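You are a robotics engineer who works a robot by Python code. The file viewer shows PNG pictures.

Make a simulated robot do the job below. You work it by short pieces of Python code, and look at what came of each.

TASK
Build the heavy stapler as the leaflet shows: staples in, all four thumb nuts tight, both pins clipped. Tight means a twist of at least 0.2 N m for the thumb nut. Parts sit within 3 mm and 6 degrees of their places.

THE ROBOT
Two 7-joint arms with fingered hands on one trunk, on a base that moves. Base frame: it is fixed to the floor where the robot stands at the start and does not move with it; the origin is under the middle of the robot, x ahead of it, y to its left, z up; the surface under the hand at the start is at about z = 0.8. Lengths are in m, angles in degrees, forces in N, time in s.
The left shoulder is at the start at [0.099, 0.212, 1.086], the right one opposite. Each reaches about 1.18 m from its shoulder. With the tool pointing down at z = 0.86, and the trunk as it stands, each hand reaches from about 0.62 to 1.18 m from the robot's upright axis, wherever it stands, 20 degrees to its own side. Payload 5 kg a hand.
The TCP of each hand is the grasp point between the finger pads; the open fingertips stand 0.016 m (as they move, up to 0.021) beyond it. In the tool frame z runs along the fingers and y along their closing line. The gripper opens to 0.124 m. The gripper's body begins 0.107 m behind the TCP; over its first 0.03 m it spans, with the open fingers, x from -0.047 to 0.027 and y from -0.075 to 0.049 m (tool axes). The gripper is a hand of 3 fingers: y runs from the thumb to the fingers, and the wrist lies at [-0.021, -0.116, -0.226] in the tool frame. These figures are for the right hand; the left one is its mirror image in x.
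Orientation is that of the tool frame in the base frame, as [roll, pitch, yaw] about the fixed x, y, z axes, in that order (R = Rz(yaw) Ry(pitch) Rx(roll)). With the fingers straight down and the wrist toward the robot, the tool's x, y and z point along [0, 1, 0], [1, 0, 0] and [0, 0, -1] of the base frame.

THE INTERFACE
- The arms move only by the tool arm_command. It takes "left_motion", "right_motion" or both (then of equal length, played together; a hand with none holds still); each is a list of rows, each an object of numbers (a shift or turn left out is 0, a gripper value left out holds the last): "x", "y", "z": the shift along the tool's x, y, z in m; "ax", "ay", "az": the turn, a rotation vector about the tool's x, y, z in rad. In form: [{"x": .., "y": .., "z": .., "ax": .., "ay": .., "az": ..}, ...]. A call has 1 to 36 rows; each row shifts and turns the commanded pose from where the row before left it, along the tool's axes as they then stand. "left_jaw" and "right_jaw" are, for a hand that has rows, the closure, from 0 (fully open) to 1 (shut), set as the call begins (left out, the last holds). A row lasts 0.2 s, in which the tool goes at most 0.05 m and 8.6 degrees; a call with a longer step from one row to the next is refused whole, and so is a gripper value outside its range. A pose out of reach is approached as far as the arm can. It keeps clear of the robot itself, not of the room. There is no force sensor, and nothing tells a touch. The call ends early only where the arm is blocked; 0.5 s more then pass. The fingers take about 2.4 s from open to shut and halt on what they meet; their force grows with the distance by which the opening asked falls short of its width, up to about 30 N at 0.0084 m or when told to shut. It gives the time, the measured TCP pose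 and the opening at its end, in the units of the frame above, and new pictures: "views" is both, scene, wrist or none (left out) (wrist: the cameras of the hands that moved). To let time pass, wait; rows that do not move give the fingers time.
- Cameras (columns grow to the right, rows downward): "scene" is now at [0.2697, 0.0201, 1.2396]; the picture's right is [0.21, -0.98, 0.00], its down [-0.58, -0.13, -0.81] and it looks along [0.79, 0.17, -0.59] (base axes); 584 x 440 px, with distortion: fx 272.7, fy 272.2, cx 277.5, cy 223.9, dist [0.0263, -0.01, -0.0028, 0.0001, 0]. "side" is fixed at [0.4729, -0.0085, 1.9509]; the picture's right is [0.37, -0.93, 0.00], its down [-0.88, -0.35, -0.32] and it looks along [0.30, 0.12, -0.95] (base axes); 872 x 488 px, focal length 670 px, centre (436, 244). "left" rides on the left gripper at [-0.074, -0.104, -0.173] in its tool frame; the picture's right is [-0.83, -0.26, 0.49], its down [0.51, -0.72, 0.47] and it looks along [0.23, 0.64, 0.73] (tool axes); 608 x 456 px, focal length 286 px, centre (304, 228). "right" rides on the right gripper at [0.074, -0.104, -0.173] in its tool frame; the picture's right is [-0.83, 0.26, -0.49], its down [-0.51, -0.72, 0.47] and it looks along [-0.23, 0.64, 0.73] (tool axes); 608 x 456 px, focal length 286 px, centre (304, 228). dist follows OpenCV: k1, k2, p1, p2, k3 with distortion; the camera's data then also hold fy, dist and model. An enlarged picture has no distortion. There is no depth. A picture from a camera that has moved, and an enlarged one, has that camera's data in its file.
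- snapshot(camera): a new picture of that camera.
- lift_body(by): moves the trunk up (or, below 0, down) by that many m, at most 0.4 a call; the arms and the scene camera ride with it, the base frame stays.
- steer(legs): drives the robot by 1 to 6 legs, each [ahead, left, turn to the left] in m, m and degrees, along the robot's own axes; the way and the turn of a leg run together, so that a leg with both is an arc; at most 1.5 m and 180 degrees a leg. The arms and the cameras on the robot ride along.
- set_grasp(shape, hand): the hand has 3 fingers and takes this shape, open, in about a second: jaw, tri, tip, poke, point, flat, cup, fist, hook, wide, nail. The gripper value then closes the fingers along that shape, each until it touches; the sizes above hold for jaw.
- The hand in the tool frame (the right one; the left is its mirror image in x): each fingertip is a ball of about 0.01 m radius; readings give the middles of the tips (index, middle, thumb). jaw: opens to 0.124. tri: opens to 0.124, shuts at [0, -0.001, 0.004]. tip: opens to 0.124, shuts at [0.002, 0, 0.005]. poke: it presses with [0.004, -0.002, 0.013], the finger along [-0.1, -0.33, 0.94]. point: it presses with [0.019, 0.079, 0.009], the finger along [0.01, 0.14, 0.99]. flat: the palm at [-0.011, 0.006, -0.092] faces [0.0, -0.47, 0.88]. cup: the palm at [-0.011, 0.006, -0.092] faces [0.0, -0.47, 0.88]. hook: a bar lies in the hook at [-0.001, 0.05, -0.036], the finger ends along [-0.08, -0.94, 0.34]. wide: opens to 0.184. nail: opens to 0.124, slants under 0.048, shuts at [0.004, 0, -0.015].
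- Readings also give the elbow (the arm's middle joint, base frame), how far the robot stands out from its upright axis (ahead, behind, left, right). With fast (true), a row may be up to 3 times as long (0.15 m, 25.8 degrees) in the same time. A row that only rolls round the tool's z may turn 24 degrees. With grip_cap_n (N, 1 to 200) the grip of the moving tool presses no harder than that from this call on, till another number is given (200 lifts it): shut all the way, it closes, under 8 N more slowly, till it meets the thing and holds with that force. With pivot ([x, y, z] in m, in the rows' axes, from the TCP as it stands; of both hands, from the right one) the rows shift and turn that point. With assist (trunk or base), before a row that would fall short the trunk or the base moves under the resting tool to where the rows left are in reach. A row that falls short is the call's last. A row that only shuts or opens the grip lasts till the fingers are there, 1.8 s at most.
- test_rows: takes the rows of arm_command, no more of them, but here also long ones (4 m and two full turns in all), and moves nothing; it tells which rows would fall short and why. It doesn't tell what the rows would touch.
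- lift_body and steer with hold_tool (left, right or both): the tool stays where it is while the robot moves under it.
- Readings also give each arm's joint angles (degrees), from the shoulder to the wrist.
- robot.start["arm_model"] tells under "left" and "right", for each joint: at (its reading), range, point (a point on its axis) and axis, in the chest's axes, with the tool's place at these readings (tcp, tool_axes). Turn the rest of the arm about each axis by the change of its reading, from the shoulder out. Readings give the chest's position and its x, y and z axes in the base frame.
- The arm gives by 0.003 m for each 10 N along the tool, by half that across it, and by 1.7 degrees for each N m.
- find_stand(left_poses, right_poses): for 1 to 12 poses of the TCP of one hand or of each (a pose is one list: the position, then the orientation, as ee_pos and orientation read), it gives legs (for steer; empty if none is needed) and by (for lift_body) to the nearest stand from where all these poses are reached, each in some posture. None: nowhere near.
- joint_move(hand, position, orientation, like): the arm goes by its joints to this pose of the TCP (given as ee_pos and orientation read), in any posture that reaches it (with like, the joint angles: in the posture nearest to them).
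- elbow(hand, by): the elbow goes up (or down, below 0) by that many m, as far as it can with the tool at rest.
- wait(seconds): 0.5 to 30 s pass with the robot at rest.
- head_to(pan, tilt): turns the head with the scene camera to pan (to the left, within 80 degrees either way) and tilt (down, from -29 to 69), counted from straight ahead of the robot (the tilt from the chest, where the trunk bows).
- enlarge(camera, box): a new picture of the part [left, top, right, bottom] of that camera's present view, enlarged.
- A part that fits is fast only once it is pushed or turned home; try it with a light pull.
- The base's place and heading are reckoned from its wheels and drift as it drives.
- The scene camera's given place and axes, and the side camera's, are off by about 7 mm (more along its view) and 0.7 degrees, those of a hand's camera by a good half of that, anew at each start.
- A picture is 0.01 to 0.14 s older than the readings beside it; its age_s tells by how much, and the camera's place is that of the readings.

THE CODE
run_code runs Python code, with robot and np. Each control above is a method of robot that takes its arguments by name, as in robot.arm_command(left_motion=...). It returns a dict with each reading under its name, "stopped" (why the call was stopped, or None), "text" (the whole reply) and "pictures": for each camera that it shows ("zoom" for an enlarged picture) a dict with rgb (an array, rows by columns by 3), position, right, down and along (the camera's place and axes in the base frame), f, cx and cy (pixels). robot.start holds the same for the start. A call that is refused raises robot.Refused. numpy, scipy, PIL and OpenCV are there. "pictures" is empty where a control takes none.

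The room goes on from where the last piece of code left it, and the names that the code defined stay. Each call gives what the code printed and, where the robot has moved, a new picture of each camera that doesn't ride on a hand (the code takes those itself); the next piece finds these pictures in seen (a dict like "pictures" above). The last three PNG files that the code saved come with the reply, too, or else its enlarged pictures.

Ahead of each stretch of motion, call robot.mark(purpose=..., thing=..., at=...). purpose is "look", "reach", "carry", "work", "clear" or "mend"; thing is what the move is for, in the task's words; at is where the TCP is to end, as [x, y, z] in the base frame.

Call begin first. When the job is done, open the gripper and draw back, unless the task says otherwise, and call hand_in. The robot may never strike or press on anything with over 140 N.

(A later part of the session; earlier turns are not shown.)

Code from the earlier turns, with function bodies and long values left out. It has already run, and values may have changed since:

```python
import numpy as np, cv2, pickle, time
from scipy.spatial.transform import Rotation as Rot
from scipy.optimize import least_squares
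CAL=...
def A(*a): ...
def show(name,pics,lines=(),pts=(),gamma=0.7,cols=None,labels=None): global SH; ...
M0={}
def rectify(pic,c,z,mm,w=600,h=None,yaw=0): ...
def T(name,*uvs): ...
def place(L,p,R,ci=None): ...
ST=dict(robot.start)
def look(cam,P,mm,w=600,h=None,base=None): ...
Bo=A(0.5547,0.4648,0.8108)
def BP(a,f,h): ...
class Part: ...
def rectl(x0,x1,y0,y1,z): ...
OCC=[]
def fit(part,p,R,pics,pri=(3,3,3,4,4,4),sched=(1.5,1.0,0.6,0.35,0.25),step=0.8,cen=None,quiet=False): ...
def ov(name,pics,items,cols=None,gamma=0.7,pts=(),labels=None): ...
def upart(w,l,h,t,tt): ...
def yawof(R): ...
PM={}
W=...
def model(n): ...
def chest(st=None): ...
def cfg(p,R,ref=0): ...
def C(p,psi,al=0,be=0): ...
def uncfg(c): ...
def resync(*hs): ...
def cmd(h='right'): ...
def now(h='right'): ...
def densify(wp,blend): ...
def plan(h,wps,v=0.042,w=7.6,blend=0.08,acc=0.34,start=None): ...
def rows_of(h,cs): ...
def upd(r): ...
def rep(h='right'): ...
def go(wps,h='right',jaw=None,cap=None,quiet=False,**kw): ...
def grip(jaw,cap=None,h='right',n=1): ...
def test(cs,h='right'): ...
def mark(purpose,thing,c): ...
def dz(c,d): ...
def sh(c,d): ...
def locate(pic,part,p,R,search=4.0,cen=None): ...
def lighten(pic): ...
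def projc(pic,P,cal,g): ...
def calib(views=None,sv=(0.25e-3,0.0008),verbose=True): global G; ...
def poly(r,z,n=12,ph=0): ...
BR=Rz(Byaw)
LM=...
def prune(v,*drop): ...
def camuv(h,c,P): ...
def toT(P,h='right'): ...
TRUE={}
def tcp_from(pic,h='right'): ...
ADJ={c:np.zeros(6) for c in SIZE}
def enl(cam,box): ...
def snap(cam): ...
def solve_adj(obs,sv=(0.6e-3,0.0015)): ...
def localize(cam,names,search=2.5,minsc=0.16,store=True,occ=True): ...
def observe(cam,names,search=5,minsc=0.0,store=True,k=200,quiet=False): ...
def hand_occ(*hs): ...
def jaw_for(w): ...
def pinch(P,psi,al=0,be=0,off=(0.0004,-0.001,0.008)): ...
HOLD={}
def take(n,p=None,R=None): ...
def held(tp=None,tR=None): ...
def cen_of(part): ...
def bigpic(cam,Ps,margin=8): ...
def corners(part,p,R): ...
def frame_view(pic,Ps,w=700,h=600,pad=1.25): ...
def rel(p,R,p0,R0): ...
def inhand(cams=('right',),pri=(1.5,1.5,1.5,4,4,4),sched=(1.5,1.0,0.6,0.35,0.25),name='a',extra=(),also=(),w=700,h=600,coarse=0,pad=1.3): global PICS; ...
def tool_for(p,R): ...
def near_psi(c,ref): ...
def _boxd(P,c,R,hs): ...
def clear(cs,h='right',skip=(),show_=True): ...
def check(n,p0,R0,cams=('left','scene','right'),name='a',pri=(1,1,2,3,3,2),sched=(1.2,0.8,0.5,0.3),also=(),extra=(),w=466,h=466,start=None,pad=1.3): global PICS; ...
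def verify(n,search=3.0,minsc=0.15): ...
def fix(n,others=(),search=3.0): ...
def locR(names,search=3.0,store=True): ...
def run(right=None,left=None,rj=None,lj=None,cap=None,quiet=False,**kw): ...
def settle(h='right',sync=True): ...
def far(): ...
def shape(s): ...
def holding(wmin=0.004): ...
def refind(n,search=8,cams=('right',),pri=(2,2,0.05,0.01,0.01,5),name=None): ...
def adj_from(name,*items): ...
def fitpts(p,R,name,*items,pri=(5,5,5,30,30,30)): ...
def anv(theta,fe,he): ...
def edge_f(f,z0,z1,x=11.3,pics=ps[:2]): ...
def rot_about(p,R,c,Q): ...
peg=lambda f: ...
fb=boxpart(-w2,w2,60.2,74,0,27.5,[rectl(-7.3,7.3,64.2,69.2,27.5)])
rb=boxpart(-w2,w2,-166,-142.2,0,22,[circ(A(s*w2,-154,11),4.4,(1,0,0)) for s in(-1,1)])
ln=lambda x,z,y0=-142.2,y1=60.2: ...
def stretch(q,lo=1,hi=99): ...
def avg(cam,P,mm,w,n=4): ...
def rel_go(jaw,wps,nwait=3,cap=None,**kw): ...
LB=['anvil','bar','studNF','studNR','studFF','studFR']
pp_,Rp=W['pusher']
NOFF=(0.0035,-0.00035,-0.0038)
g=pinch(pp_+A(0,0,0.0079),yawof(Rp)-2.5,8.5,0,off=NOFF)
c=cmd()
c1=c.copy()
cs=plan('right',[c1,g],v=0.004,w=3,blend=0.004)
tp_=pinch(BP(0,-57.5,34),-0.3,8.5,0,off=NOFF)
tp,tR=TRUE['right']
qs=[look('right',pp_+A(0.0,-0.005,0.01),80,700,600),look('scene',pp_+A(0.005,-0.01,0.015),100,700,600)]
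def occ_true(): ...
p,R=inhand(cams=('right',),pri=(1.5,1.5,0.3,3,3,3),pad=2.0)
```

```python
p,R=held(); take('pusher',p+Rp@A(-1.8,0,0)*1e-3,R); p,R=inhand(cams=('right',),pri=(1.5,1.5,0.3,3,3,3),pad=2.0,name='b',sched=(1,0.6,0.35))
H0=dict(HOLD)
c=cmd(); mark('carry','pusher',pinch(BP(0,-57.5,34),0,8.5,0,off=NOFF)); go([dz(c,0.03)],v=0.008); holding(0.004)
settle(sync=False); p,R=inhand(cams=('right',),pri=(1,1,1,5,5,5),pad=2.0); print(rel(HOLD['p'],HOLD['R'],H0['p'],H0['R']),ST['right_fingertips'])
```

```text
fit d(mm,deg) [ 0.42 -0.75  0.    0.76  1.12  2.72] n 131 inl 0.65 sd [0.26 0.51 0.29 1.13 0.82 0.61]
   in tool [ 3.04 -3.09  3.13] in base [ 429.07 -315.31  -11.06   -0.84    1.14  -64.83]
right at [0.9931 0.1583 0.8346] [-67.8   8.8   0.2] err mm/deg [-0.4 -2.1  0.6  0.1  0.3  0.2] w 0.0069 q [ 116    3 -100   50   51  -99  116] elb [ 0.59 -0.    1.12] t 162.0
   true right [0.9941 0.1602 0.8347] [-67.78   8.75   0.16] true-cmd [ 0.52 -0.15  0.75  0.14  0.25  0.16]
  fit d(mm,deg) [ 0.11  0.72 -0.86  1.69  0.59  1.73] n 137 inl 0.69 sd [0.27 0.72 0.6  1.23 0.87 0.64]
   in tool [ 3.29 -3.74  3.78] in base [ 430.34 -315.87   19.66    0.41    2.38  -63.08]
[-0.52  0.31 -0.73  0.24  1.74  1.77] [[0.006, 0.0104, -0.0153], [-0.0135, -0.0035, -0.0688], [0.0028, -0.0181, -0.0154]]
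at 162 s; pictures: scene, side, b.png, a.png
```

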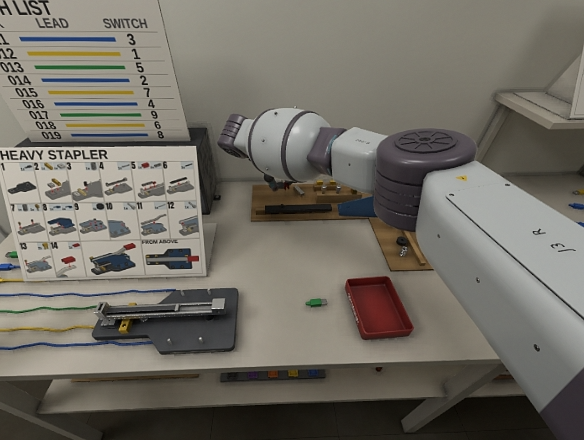

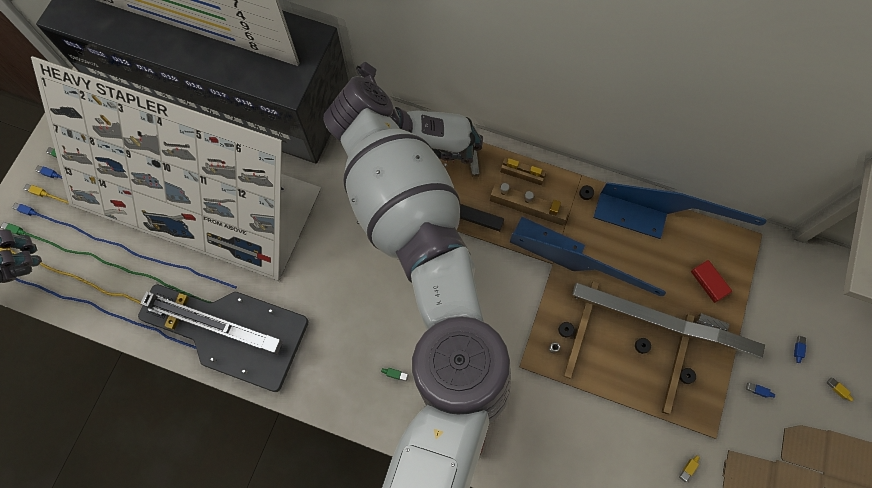

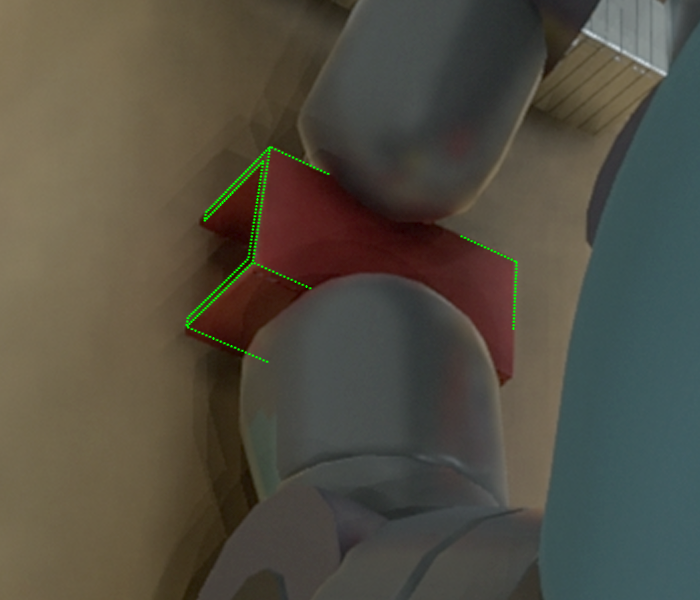

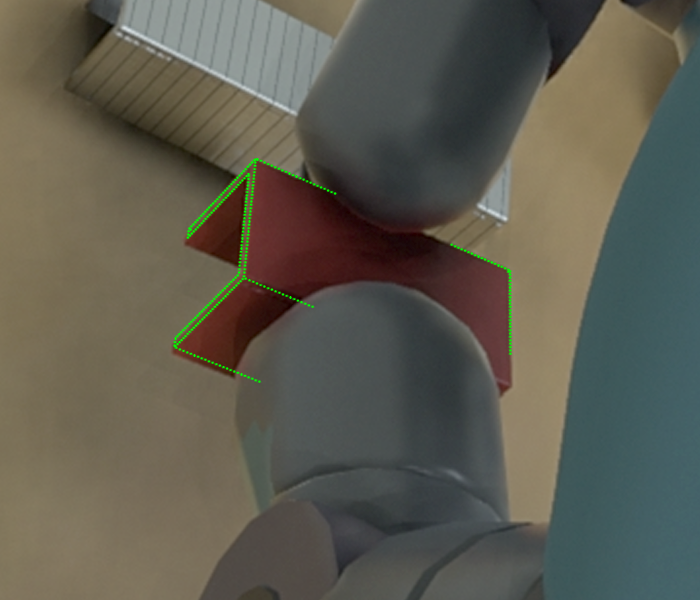

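```python
pm,Rm=W['mag']; MP=lambda a,f,h: W['mag'][0]+W['mag'][1]@A(a,f,h)*1e-3
LM['magF']=(PM['mag'].__class__(fb.L,fb.S),pm,Rm); LM['magR']=(Part(rb.L,rb.S),pm,Rm)
far(); c0=cmd(); tgt=near_psi(tool_for(MP(0,-55.5,22),Rm),0); print(tgt)
wps=[C((0.975,0.15,0.90),-62,8.5),C((0.66,0.22,0.915),-15,8.5),dz(tgt,0.03),tgt]
cs=plan('right',wps,v=[0.03,0.045,0.035,0.012],blend=[0.04,0.1,0.02]); clear(cs); H0=dict(HOLD)
mark('carry','pusher',dz(tgt,-0.018)); run(right=cs); holding(0.004); print(ST['right_fingertips'])
pr,lr=locR(['studNF','studNR','bar','magF','magR']); settle()
occ_true(); pl,ll=localize('left',['magF','magR','bar'],search=4.5,occ=False)
p,R=inhand(cams=('right','left'),pri=(1.5,1.5,1.5,5,5,5),extra=[(PM['mag'],pm,Rm)],pad=2.2); print('in mag',rel(p,R,pm,Rm),rel(HOLD['p'],HOLD['R'],H0['p'],H0['R']))
```

```text
[ 0.5592  0.4056  0.8605 -4.6687 10.7602  1.3311]
   clear {'leaflet': (0.025, 'hand2', 5), 'wall': (0.056, 'hand2', 0), 'switch': (0.059, 'hand0', 0), 'table': (0.064, 'hand7', 0)} q [ 119    2 -104  122   41 -107  124] ikerr 0.0
right at [0.5585 0.4066 0.8598] [-5.  10.6  1.6] err mm/deg [-0.7  1.  -0.7 -0.3 -0.2  0.2] w 0.0068 q [ 122    1 -107  122   44 -104  127] elb [0.59 0.01 1.18] t 166.4
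[[0.006, 0.0104, -0.0153], [-0.0135, -0.0035, -0.0688], [0.0028, -0.0181, -0.0154]]
   right  studNF(0.35,-0.90|0.71) studNR(0.39,-0.87|0.45) bar(0.55,-1.09|0.33) magF(0.78,-1.10|0.44)
   adj right [-0.41  0.82 -0.08] [-0.02 -0.05 -0.1 ] res {'studNF': 0.08, 'studNR': 0.03, 'bar': 0.06, 'magF': 0.13}
   true right [0.5567 0.4078 0.8597] [-4.77 10.38  1.39] true-cmd [-2.51  2.18 -0.83 -0.1  -0.38  0.06]
   left  magF(-2.17,0.73|0.40) bar(-3.08,1.15|0.21)
   adj left [ 0.84 -0.31 -0.5 ] [ 0.06  0.16 -0.06] res {'magF': 0.15, 'bar': 0.69}
  fit d(mm,deg) [-0.44  0.04 -0.03 -2.01  1.11  0.12] n 283 inl 0.65 sd [0.26 0.14 0.12 0.41 0.75 0.5 ]
   in tool [ 3.45 -4.12  3.78] in base [ -3.01 -53.16  44.49  -1.8    1.56   0.24]
in mag [ -2.8  -53.01  21.12  -1.86   1.57   0.02] [-0.35  0.2  -0.07 -1.97  1.19  0.1 ]
at 166 s; pictures: scene, side, a.png
```

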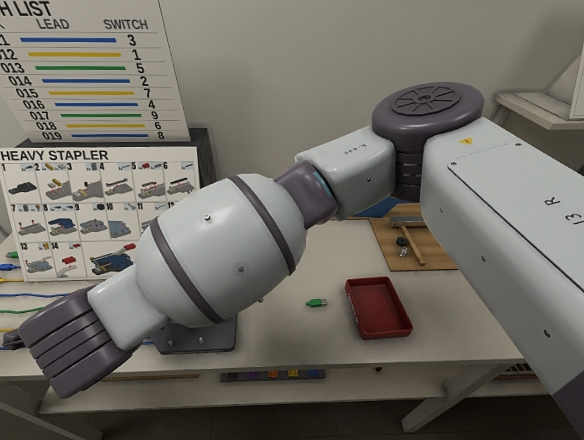

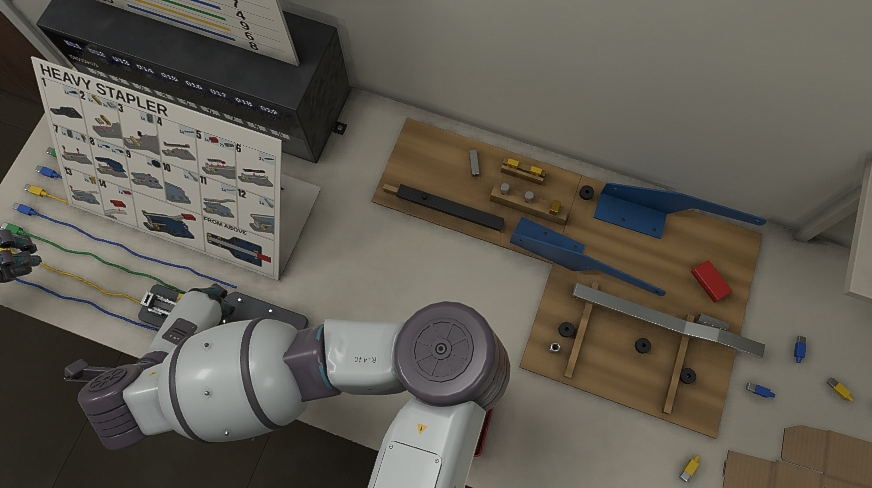

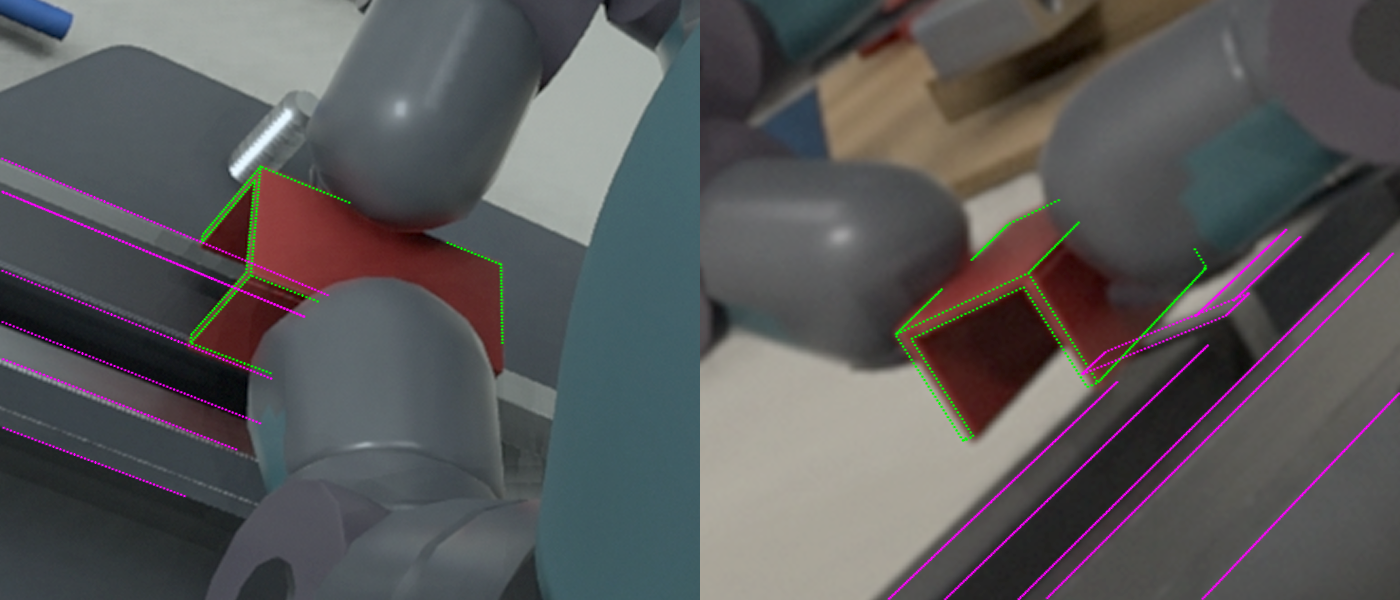

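```python
def cam_by(pic,part,p,R,pri=(0.8,0.8,0.8,0.25,0.25,0.25),sched=(0.8,0.5,0.3),cen=None):
    p2,R2=fit(part,p,R,[pic],pri=pri,sched=sched,cen=cen_of(part)[0] if cen is None else cen)
    pc,Rc=pic.pose(); Q=R@R2.T; pn=p+Q@(pc-p2); Rn=Q@Rc
    old=pic.adj.copy()
    def res(x):
        pic.adj=x; a,b=pic.pose(); return np.r_[(a-pn)*1e3,Rot.from_matrix(Rn.T@b).as_rotvec()*1e3]
    x=least_squares(res,old,x_scale=1e-3).x; pic.adj=x; ADJ[pic.cam]=x.copy()
    if pic.cam=='right': TRUE['right']=tcp_from(pic)
    return x
PM['pusher']=upart(13,26.8,12,1.2,1.2)
tgt=near_psi(tool_for(MP(0,-55.5,16.5),Rm),0); print(tgt)
go([tgt],v=0.004,w=2)
pr,lr=locR(['studNF','studNR','bar','magF','magR']); settle()
def occ_held():
    occ_true(); p,R=held(); a=np.concatenate(model(HOLD['n']).L); lo,hi=a.min(0),a.max(0); ax=np.argmax(hi-lo); c=(lo+hi)/2; r=np.linalg.norm(np.delete(hi-lo,ax))/2
    for t in np.arange(lo[ax]+r*0.5,hi[ax],r*0.7): c[ax]=t; OCC.append((p+R@c*1e-3,r*1e-3*1.1))
occ_held(); qL=bigpic('left',corners(PM['mag'],pm,Rm)); cam_by(qL,PM['mag'],pm,Rm)
p,R=inhand(cams=('right','left'),pri=(1,1,1,3,3,3),sched=(0.8,0.5,0.3),extra=[(PM['mag'],pm,Rm)],pad=2.0); print('in mag',rel(p,R,pm,Rm))
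```

```text
[ 0.5594  0.4052  0.855  -5.1913 11.6947  3.4771]
right at [0.5618 0.4033 0.8558] [-5.3 12.1  3.3] err mm/deg [ 2.4 -1.9  0.8 -0.1  0.4 -0.2] w 0.0068 q [ 122    2 -108  123   41 -104  129] elb [0.59 0.01 1.18] t 167.4
   right  studNF(0.34,-1.01|0.70) studNR(-0.01,-1.11|0.44) bar(1.09,-0.85|0.32) magF(1.37,-0.39|0.42)
   adj right [-0.27  0.19 -1.31] [-0.04 -0.06 -0.09] res {'studNF': 0.08, 'studNR': 0.05, 'bar': 0.17, 'magF': 0.09}
   true right [0.5594 0.4044 0.8556] [-5.15 11.88  3.29] true-cmd [ 0.01 -0.87  0.58  0.04  0.19 -0.18]
  fit d(mm,deg) [-0.53  0.02  0.22 -0.08 -0.26 -0.07] n 882 inl 0.57 sd [0.3  0.49 0.14 0.04 0.18 0.06]
  fit d(mm,deg) [-0.02 -0.04 -0.04 -0.23  0.46 -0.21] n 261 inl 0.72 sd [0.22 0.13 0.12 0.37 0.61 0.48]
   in tool [ 3.44 -4.09  3.8 ] in base [ -0.19 -56.53  40.41  -0.35   0.31   0.01]
in mag [  0.01 -56.39  17.04  -0.41   0.31  -0.21]
at 167 s; pictures: scene, side, a.png
```

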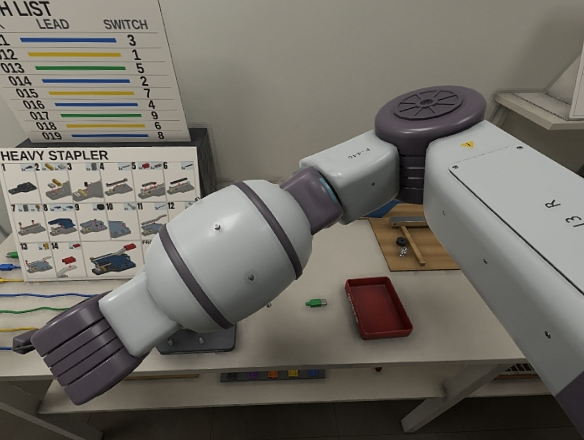

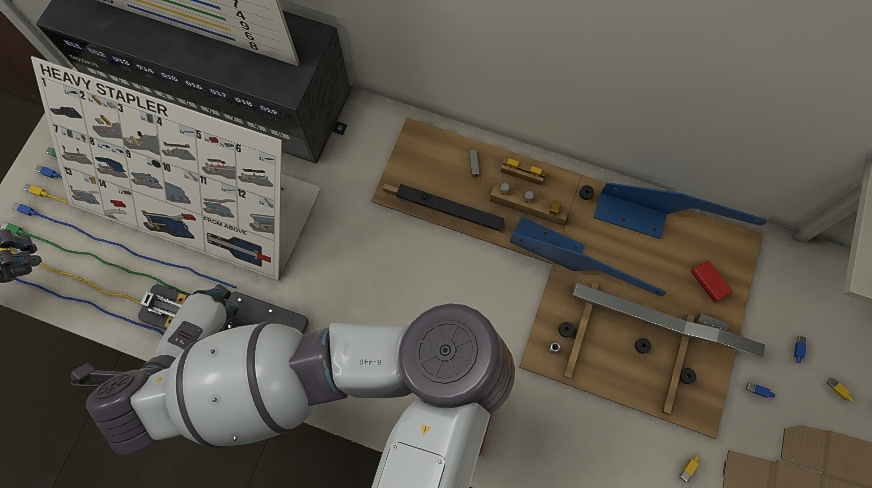

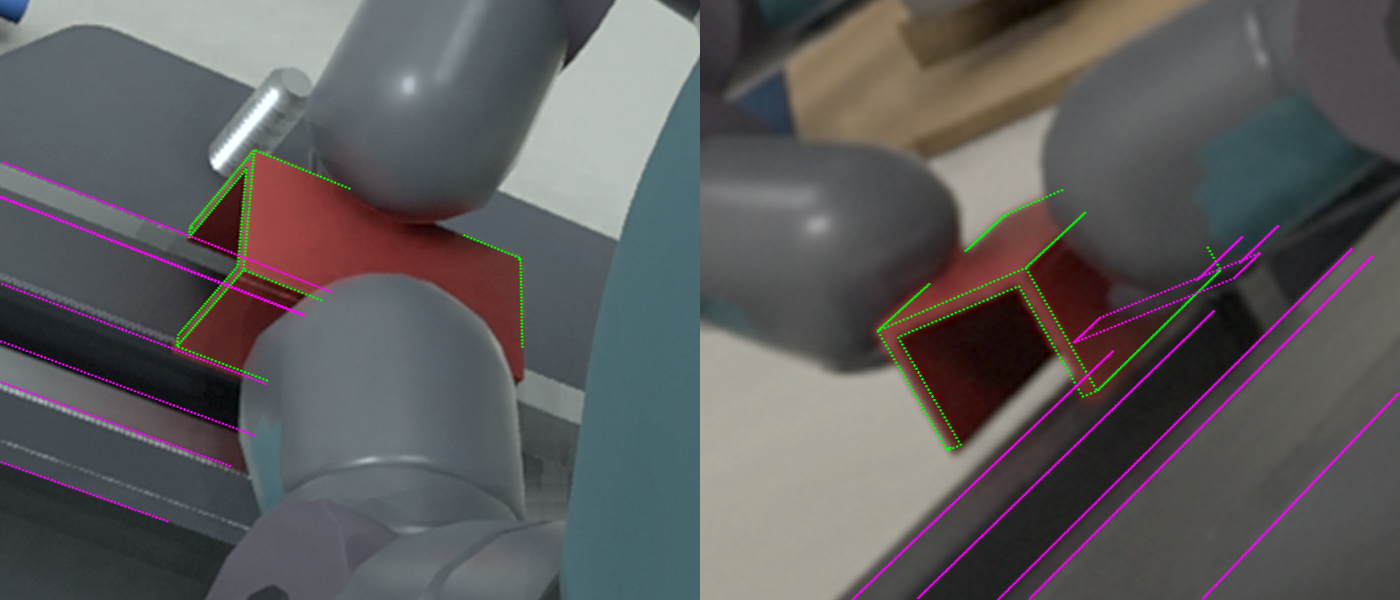

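```python
t1=near_psi(tool_for(MP(0,-55.3,15.8),Rm),0); t1[3:]=cmd()[3:]; t1[:3]=cmd()[:3]+Rm@A(0,1.0,-1.2)*1e-3; t2=dz(t1,-0.011)
go([t1,t2],v=[0.002,0.004],blend=0.001)
pr,lr=locR(['studNF','studNR','bar','magF','magR']); settle(sync=False)
p,R=inhand(cams=('right','left'),pri=(1,1,2,3,3,3),sched=(0.8,0.5,0.3),extra=[(PM['mag'],pm,Rm)],pad=2.0); print('in mag',rel(p,R,pm,Rm))
```

```text
right at [0.5633 0.4042 0.8449] [-5.3 12.1  3.3] err mm/deg [ 3.9 -1.2  1.5 -0.1  0.2  0. ] w 0.0075 q [ 121    2 -109  122   40 -103  129] elb [0.59 0.01 1.17] t 168.7
   right  studNF(0.96,-0.77|0.73) studNR(0.57,-1.00|0.43) bar(1.88,-0.42|0.35) x-magF(3.00,-0.50|0.38)
   adj right [-0.8 -0.  -1.4] [-0.04 -0.08 -0.05] res {'studNF': 0.12, 'studNR': 0.1, 'bar': 0.21}
   true right [0.5603 0.4056 0.8445] [-5.11 12.01  3.31] true-cmd [0.9  0.25 1.11 0.04 0.13 0.02]
  fit d(mm,deg) [ 0.02 -0.2   0.23 -0.44  1.16 -0.64] n 219 inl 0.67 sd [0.25 0.18 0.13 0.43 0.7  0.55]
   in tool [ 3.36 -3.87  3.53] in base [  0.87 -55.42  29.62  -0.75   1.35  -0.58]
in mag [  1.08 -55.3    6.25  -0.81   1.35  -0.8 ]
at 169 s; pictures: scene, side, a.png
```

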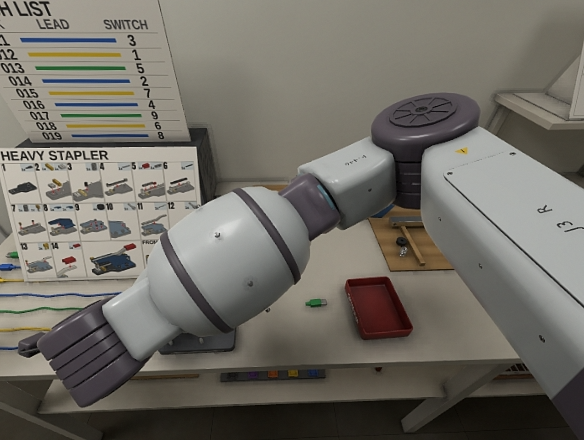

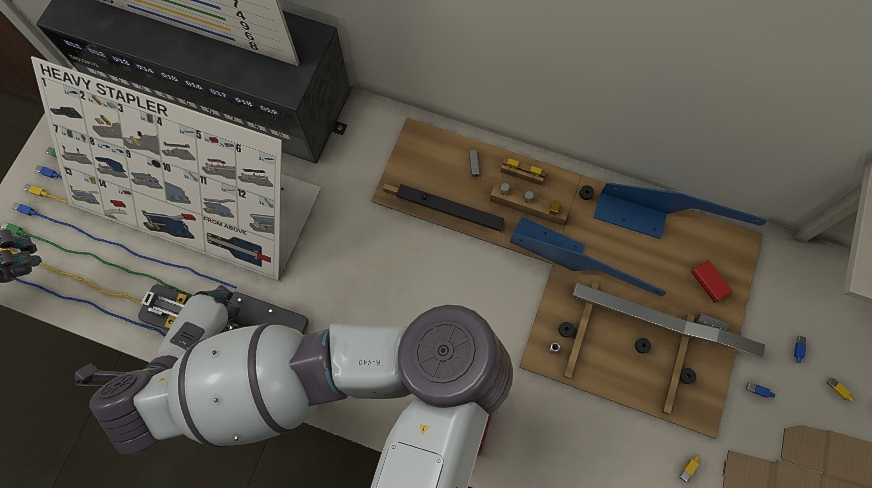

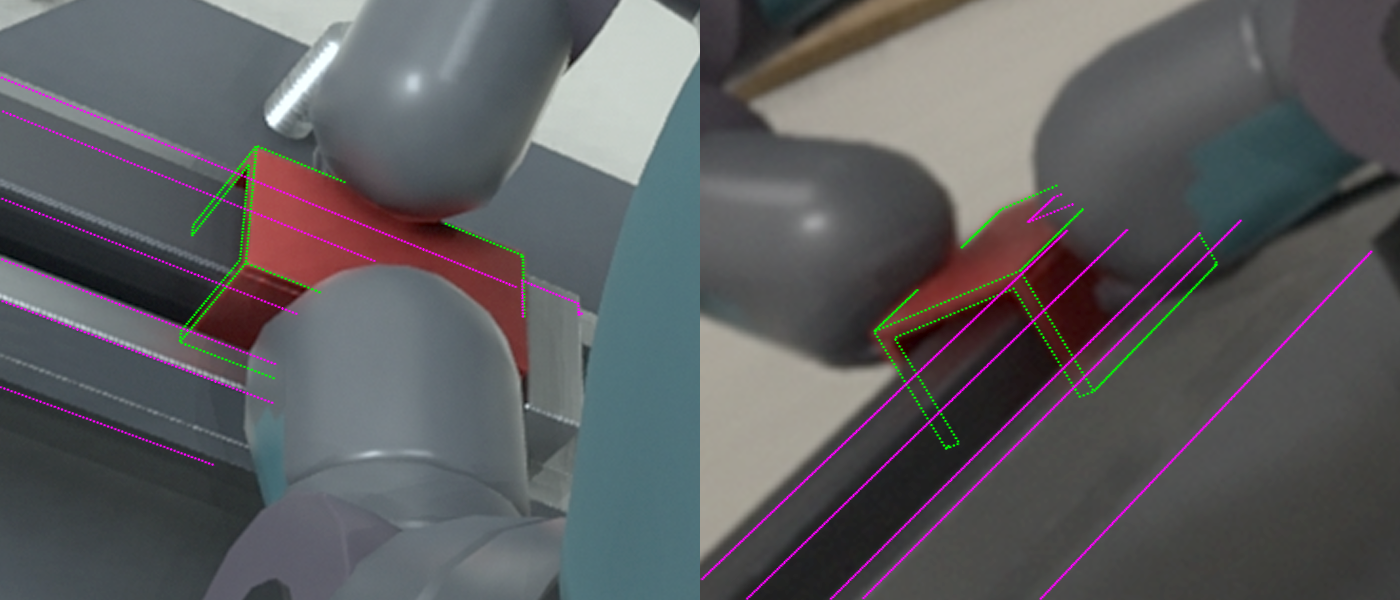

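```python
refind('strip1',search=6,cams=('side',),pri=(2,2,0.05,0.01,0.01,5))
ps1,Rs1=W['strip1']; tp,tR=TRUE['right']
Pk=tp+tR@A(0.004,0.045,-0.03)
show('a',[look('left',Pk,110,700),look('right',Pk,110,700)])
qs=[rectify(bigpic('side',[ps1+A(0.07,0.05,0),ps1+A(-0.08,-0.14,0),ps1+A(0.07,-0.14,0),ps1+A(-0.08,0.05,0)]),ps1+A(0,-0.04,0),0.8118,170,700),M0['scene'].around(ps1+A(0,-0.04,0.01),170,700)]
show('b',qs,lines=place(model('strip1').L,ps1,Rs1))
```

```text
refind [3.05 0.6 ] 0.43
  fit d(mm,deg) [-0.02  0.08  0.    0.    0.    0.31] n 309 inl 0.84 sd [0.09 0.05 0.05 0.01 0.01 0.12]
    strip1 [1.0101 0.1208 0.7999] -63.21
at 169 s; pictures: a.png, b.png
```

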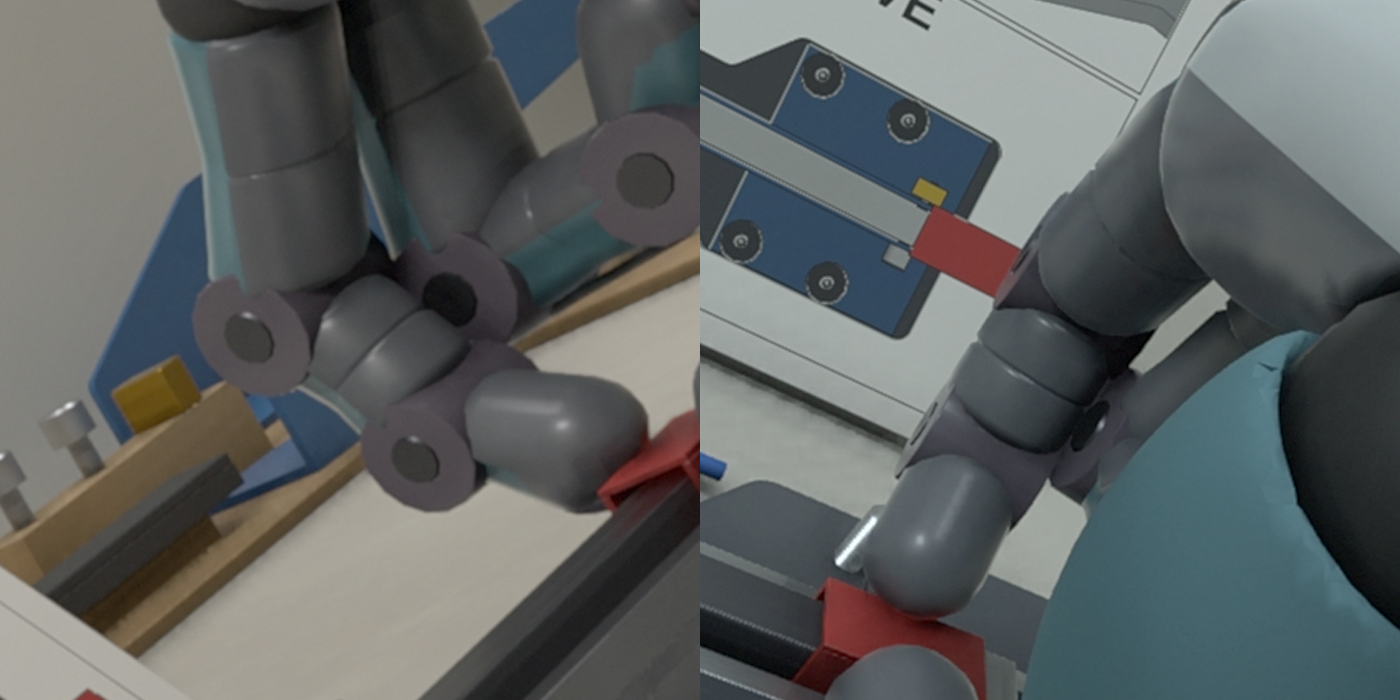

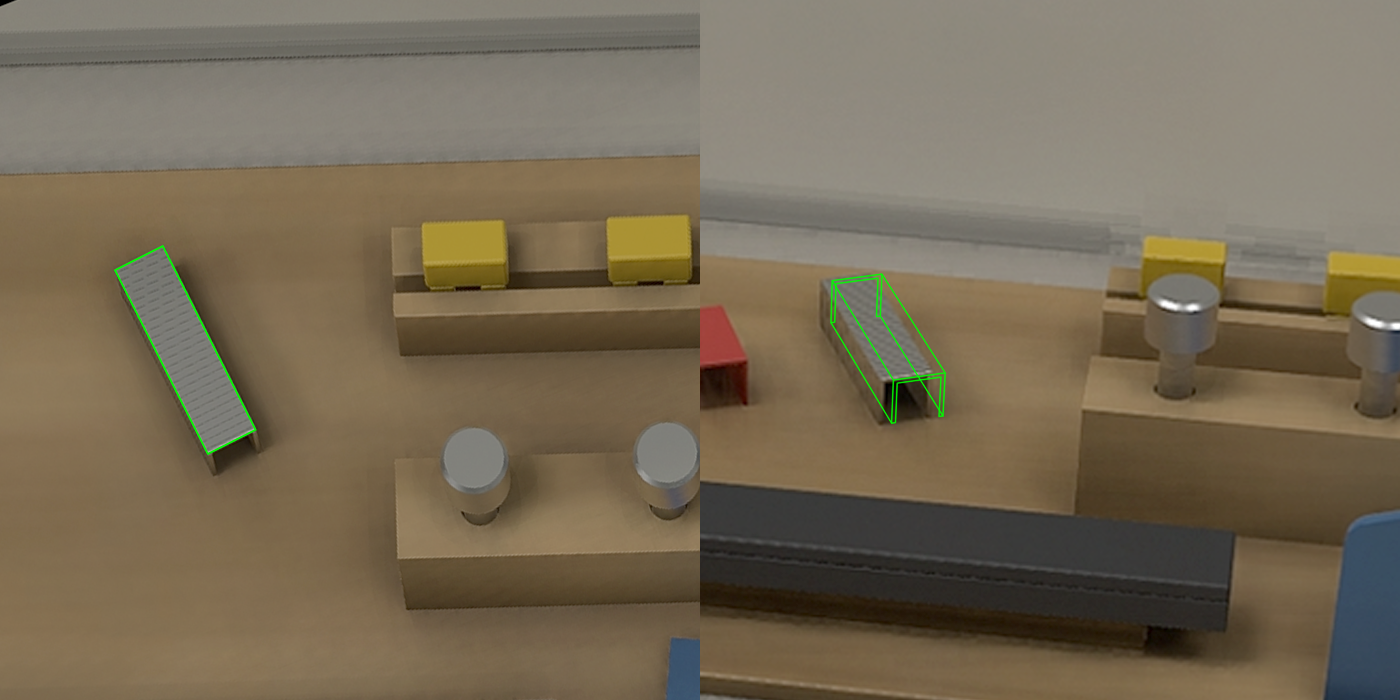

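```python
for nm,v in {'DIP':((416,459),(922,424)),'PIP':((249,336),(1024,256)),'midDIP?':((449,297),(1090,425))}.items():
    X=T('a',*v); print(nm,np.round((X-tp)@tR*1e3,1))
for nm,v in {'holder near-left top':((394,293),(1103,303)),'holder far-left':((391,228),(1108,270)),'pinholder far-left':((395,459),(1093,355)),'clip top left near':((423,254),(1143,256))}.items():
    X=T('b',*v); print(nm)
```

```text
tri [0.5897 0.4167 0.8655] [0.02, 0.02]
DIP [ 14.5  32.  -13.8]
  tri [0.6035 0.4159 0.8934] [0.46, 0.46]
PIP [ 16.4  51.4 -38.2]
  tri [0.5845 0.3976 0.8834] [0.04, 0.04]
midDIP? [ -3.9  32.4 -33.1]
  tri [1.0209 0.0696 0.8182] [0.01, 0.01]
holder near-left top
  tri [1.0362 0.0702 0.819 ] [0.07, 0.07]
holder far-left
  tri [0.9757 0.0682 0.8297] [0.41, 0.41]
pinholder far-left
  tri [1.0245 0.0616 0.8302] [0.33, 0.33]
clip top left near
at 169 s; pictures: none, as the robot has not moved
```

```python
c0=cmd(); mark('clear','pusher',dz(c0,0.04))
run(right=[dz(c0,0.0008),dz(c0,0.0012),dz(c0,0.0015)],rj=jaw_for(0.021)); print(ST['right_fingertips']); HOLD.clear()
far(); c0=cmd()
NOFF=(0.0043,0.0005,-0.0038)
g=pinch(ps1+A(0,0,0.0082),yawof(Rs1)-5.5,8.5,0,off=NOFF)
wps=[dz(c0,0.045),C((0.67,0.2,0.92),-15,8.5),C((0.975,0.11,0.91),-62,8.5),dz(g,0.035)]
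cs=plan('right',wps,v=[0.025,0.045,0.045,0.02],blend=[0.025,0.1,0.05]); clear(cs+[g])
mark('reach','staples',g); run(right=cs); print(ST['right_fingertips'])
LM['strip1']=(model('strip1'),*W['strip1'])
pr,lr=locR(['strip1','pin1','pin2','nutA']); settle(); occ_true()
q=look('right',ps1+A(0.005,-0.02,0.01),130,900,700); ov('a',[q],[(model('strip1'),*W['strip1'])])
OCC.clear(); localize('side',LB[1:],store=False,occ=False); localize('scene',LB[1:],store=False,occ=False)
area=corners(PM['mag'],pm,Rm); qs=[bigpic(c,area) for c in('side','scene')]
W['mag']=fit(PM['mag'],pm,Rm,qs,pri=(1,1,0.01,0.01,0.01,1),sched=(0.8,0.5,0.3),cen=(0,-50,5)); pm,Rm=W['mag']; print(rel(pm,Rm,Bo,BR))
top=Part([rectl(-6.5,6.5,-13.4,13.4,12)]); pq,Rq=fit(top,MP(0,-55.6,3),Rm,qs,pri=(1,1,2,1,0.01,1)); print('pusher',rel(pq,Rq,pm,Rm))
ov('b',[q.around(MP(0,-56,12),60,700,500) for q in qs],[(top,pq,Rq),(PM['mag'],pm,Rm)])
```

```text
right at [0.5625 0.4033 0.8448] [-5.3 12.1  3.3] err mm/deg [ 3.1 -2.1 -0.1 -0.1  0.2  0. ] w 0.0235 q [ 121    2 -108  122   40 -103  129] elb [0.59 0.01 1.17] t 170.4
[[0.0049, 0.0206, -0.014], [-0.0131, -0.0041, -0.0565], [0.0028, -0.0223, -0.0161]]
   clear {'leaflet': (0.057, 'hand2', 11), 'wall': (0.039, 'hand2', 20), 'table': (0.028, 'hand7', 20)} q [ 116    4 -105   47   55  -94  115] ikerr 0.0
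right at [1.0053 0.118  0.8395] [-68.8   8.4  -0.2] err mm/deg [-0.9 -1.1  0.2 -0.1 -0.1 -0.2] w 0.0233 q [ 118    5 -105   49   56  -96  115] elb [ 0.59 -0.02  1.14] t 174.8
[[0.0049, 0.0206, -0.014], [-0.0131, -0.0041, -0.0565], [0.0028, -0.0223, -0.0161]]
   right  x-strip1(3.00,-2.50|0.34) x-pin2(-1.87,1.29|0.09)
   no landmarks for right
   true right [1.005  0.1184 0.8404] [-68.71   8.42  -0.24] true-cmd [-1.08 -0.72  1.13 -0.   -0.08 -0.24]
   side  bar(-0.22,-0.18|0.41) studNF(-0.18,0.25|0.42) studNR(-0.10,0.32|0.49) studFF(0.08,-0.14|0.42) studFR(0.15,-0.10|0.50)
   adj side [-0.33  0.04  0.83] [ 0.01  0.   -0.04] res {'bar': 0.14, 'studNF': 0.26, 'studNR': 0.26, 'studFF': 0.13, 'studFR': 0.17}
   scene  bar(0.13,-0.21|0.32) studNF(0.03,-0.04|0.40) studNR(-0.06,0.14|0.45) studFF(0.10,-0.28|0.47) studFR(0.12,-0.26|0.52)
   adj scene [ 0.1  -0.16  0.41] [-0.03 -0.03 -0.03] res {'bar': 0.08, 'studNF': 0.07, 'studNR': 0.23, 'studFF': 0.1, 'studFR': 0.12}
  fit d(mm,deg) [ 0.89 -0.11 -0.   -0.   -0.   -0.25] n 3764 inl 0.59 sd [0.01 0.03 0.01 0.01 0.01 0.01]
[ 0.68 -0.26 23.42  0.06 -0.   -0.03]
  fit d(mm,deg) [ 0.64 -1.05  0.93  0.39 -0.   -0.09] n 170 inl 0.93 sd [0.09 0.26 0.22 0.78 0.01 0.43]
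pusher [  0.6  -56.67   3.93   0.39  -0.01  -0.09]
at 175 s; pictures: scene, side, a.png, b.png
```

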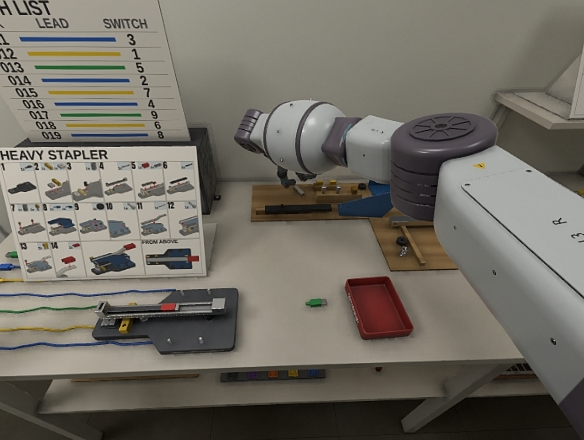

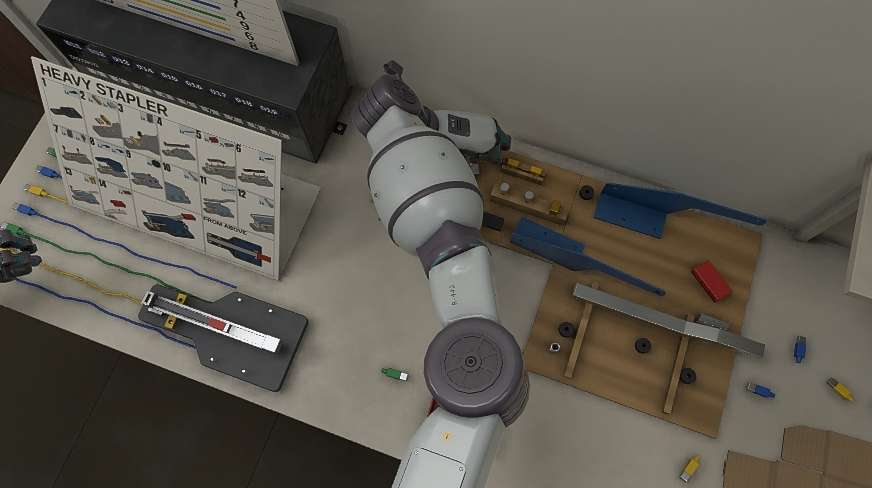

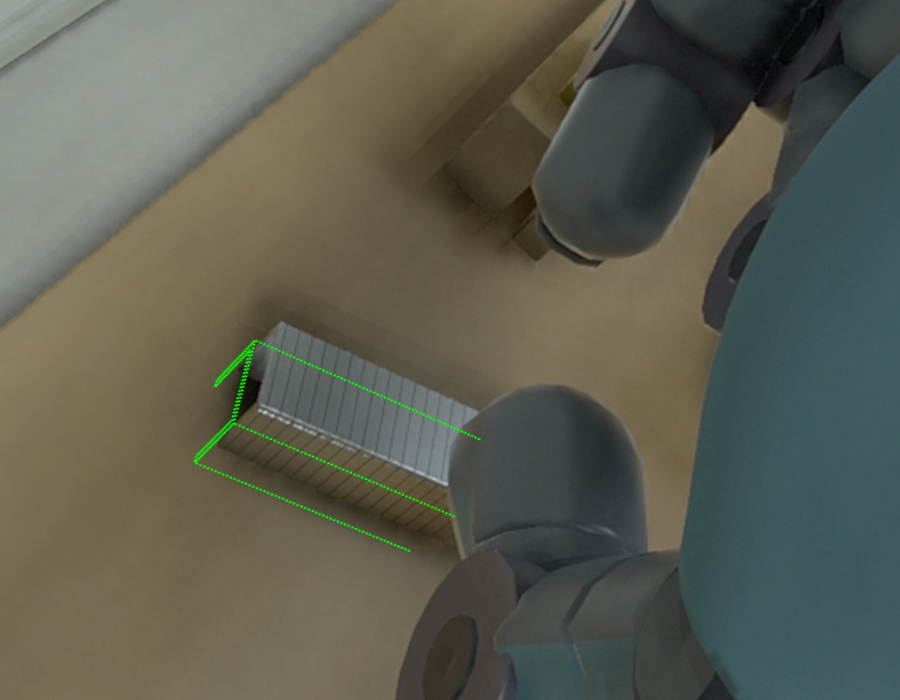

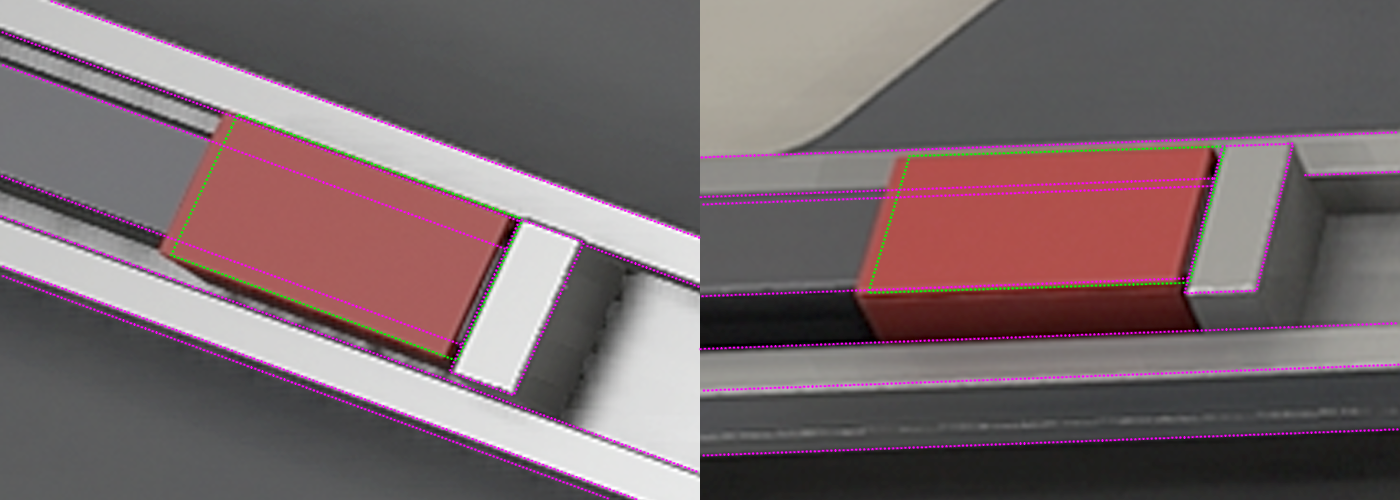

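```python
W['pusher']=(MP(0.6,-55.7,3.9),Rm); LM.pop('pusher',None)
LM['magF']=(LM['magF'][0],pm,Rm); LM['magR']=(LM['magR'][0],pm,Rm)
pr,lr=locR(['strip1'],search=6.5); settle(); occ_true()
q=look('right',ps1+A(0.005,-0.025,0.01),130,900,700); ov('a',[q,look('scene',ps1+A(0.005,-0.025,0.01),130,500,700)],[(model('strip1'),*W['strip1'])],pts=[A(1.0209,0.0696,0.8182),A(1.0362,0.0702,0.819),A(1.0209,0.0696,0.7998),A(1.0362,0.0702,0.7998)])
```

```text
right  strip1(3.16,-2.47|0.35)
   adj right [-0.62  1.66 -0.43] [-0.15 -0.05  0.  ] res {'strip1': 2.28}
   true right [1.004  0.1201 0.839 ] [-68.76   8.27  -0.23] true-cmd [-1.    1.73 -1.36 -0.05 -0.15  0.01]
at 175 s; pictures: a.png
```

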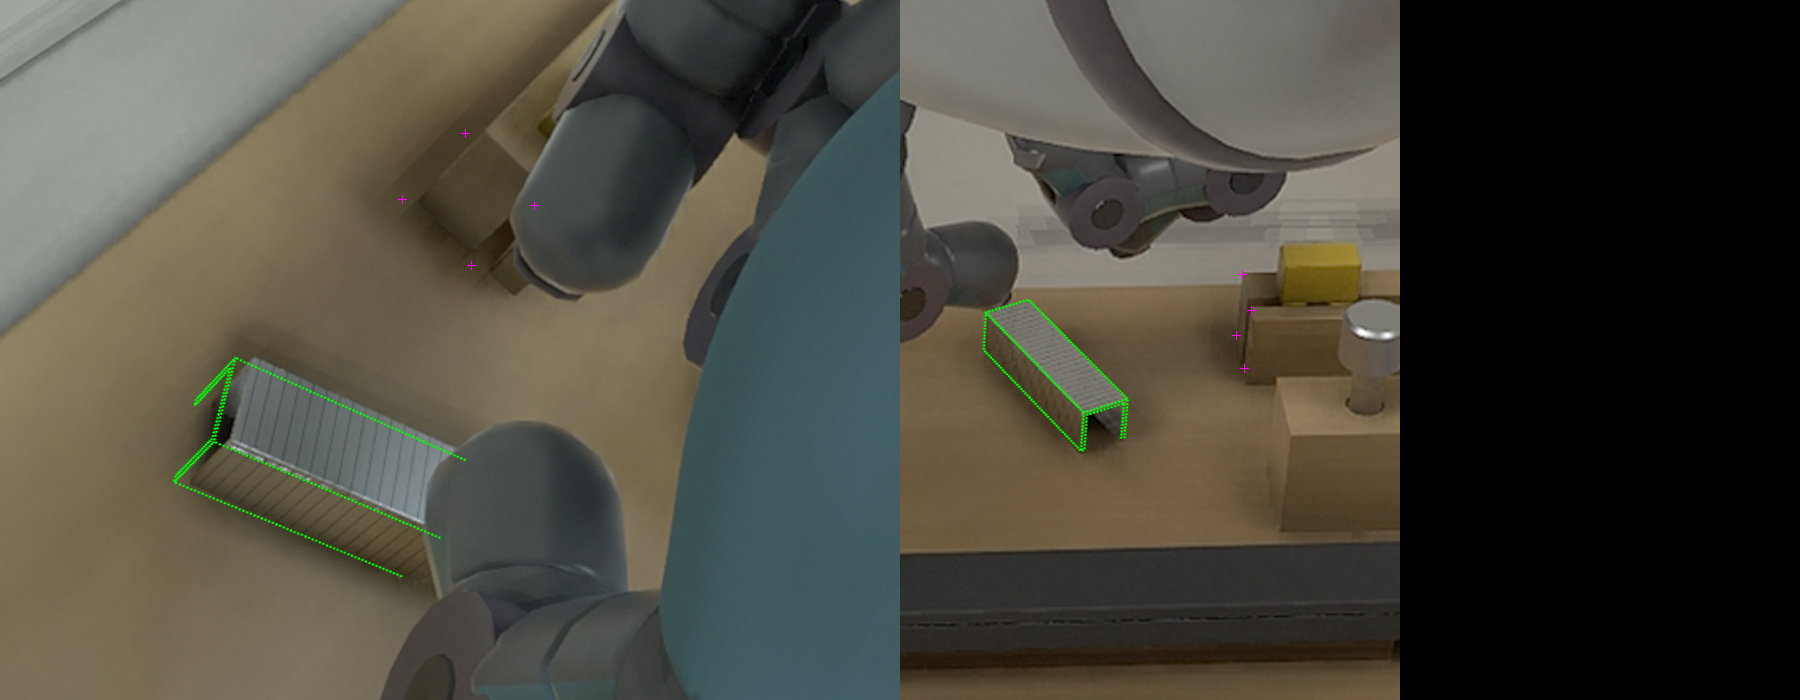

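```python
def solve_adj(obs,sv=(0.9e-3,0.0018)):
    cam=obs[0][1].cam
    for o in obs: o[1].adj=np.zeros(6)
    def res(x,mode=0):
        out=[]
        for n,pic,uv,P in obs:
            q,d=projc(pic,P,CAL[cam]+x,None); out+=list((q-uv)/pic.f*d/0.00012)
        if mode==2: return np.array(out)*0.12
        out=np.array(out)
        return np.r_[out if mode==1 else np.sign(out)*np.sqrt(4*np.log1p(np.square(out)/4)),x[:3]/sv[0],x[3:]/sv[1]]
    x=least_squares(lambda x:res(x,1),np.zeros(6),x_scale=1e-3,loss='soft_l1',f_scale=3).x
    if len(obs)>2: x=least_squares(res,x,x_scale=1e-3).x
    r=np.linalg.norm(res(x,2).reshape(-1,2),axis=1)
    print('   adj',cam,np.round(x[:3]*1e3,2),np.round(np.degrees(x[3:]),2),'res',dict(zip([o[0] for o in obs],np.round(r,2).tolist()))); return x
pr,lr=locR(['strip1'],search=6.5,store=False); settle()
go([dz(g,0.016),g],v=[0.012,0.007],blend=0.005)
locR(['strip1'],search=6.5,store=False); settle(sync=False); tp,tR=TRUE['right']; print('part in tool',(ps1+A(0,0,0.0082)-tp)@tR*1e3)
OCC.clear(); qs=[look('right',ps1+A(0.0,-0.005,0.01),100,700,600),look('scene',ps1+A(0.005,-0.02,0.015),120,700,600)]; ov('a',qs,[(model('strip1'),*W['strip1'])])
```

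```text
right  strip1(3.16,-2.47|0.34)
   adj right [-2.63  1.92 -0.49] [-0.09 -0.11  0.02] res {'strip1': 0.04}
   true right [1.0056 0.1212 0.8378] [-68.72   8.29  -0.18] true-cmd [ 1.52  1.09 -1.21  0.04  0.02  0.06]
right at [1.0077 0.116  0.805 ] [-68.7   8.6   0.3] err mm/deg [ 1.6 -3.1  0.7 -0.   0.1  0.3] w 0.0233 q [ 116    4 -105   47   54  -94  116] elb [ 0.59 -0.02  1.12] t 176.2
   right  strip1(2.60,0.10|0.32)
   adj right [-2.24 -0.08  0.05] [ 0.   -0.09  0.02] res {'strip1': 0.03}
   true right [1.0073 0.1184 0.8045] [-68.7    8.6    0.31] true-cmd [ 1.15 -0.69  0.28  0.    0.1   0.31]
part in tool [ 3.4967 -0.5851 -3.665 ]
at 176 s; pictures: scene, side, a.png
```

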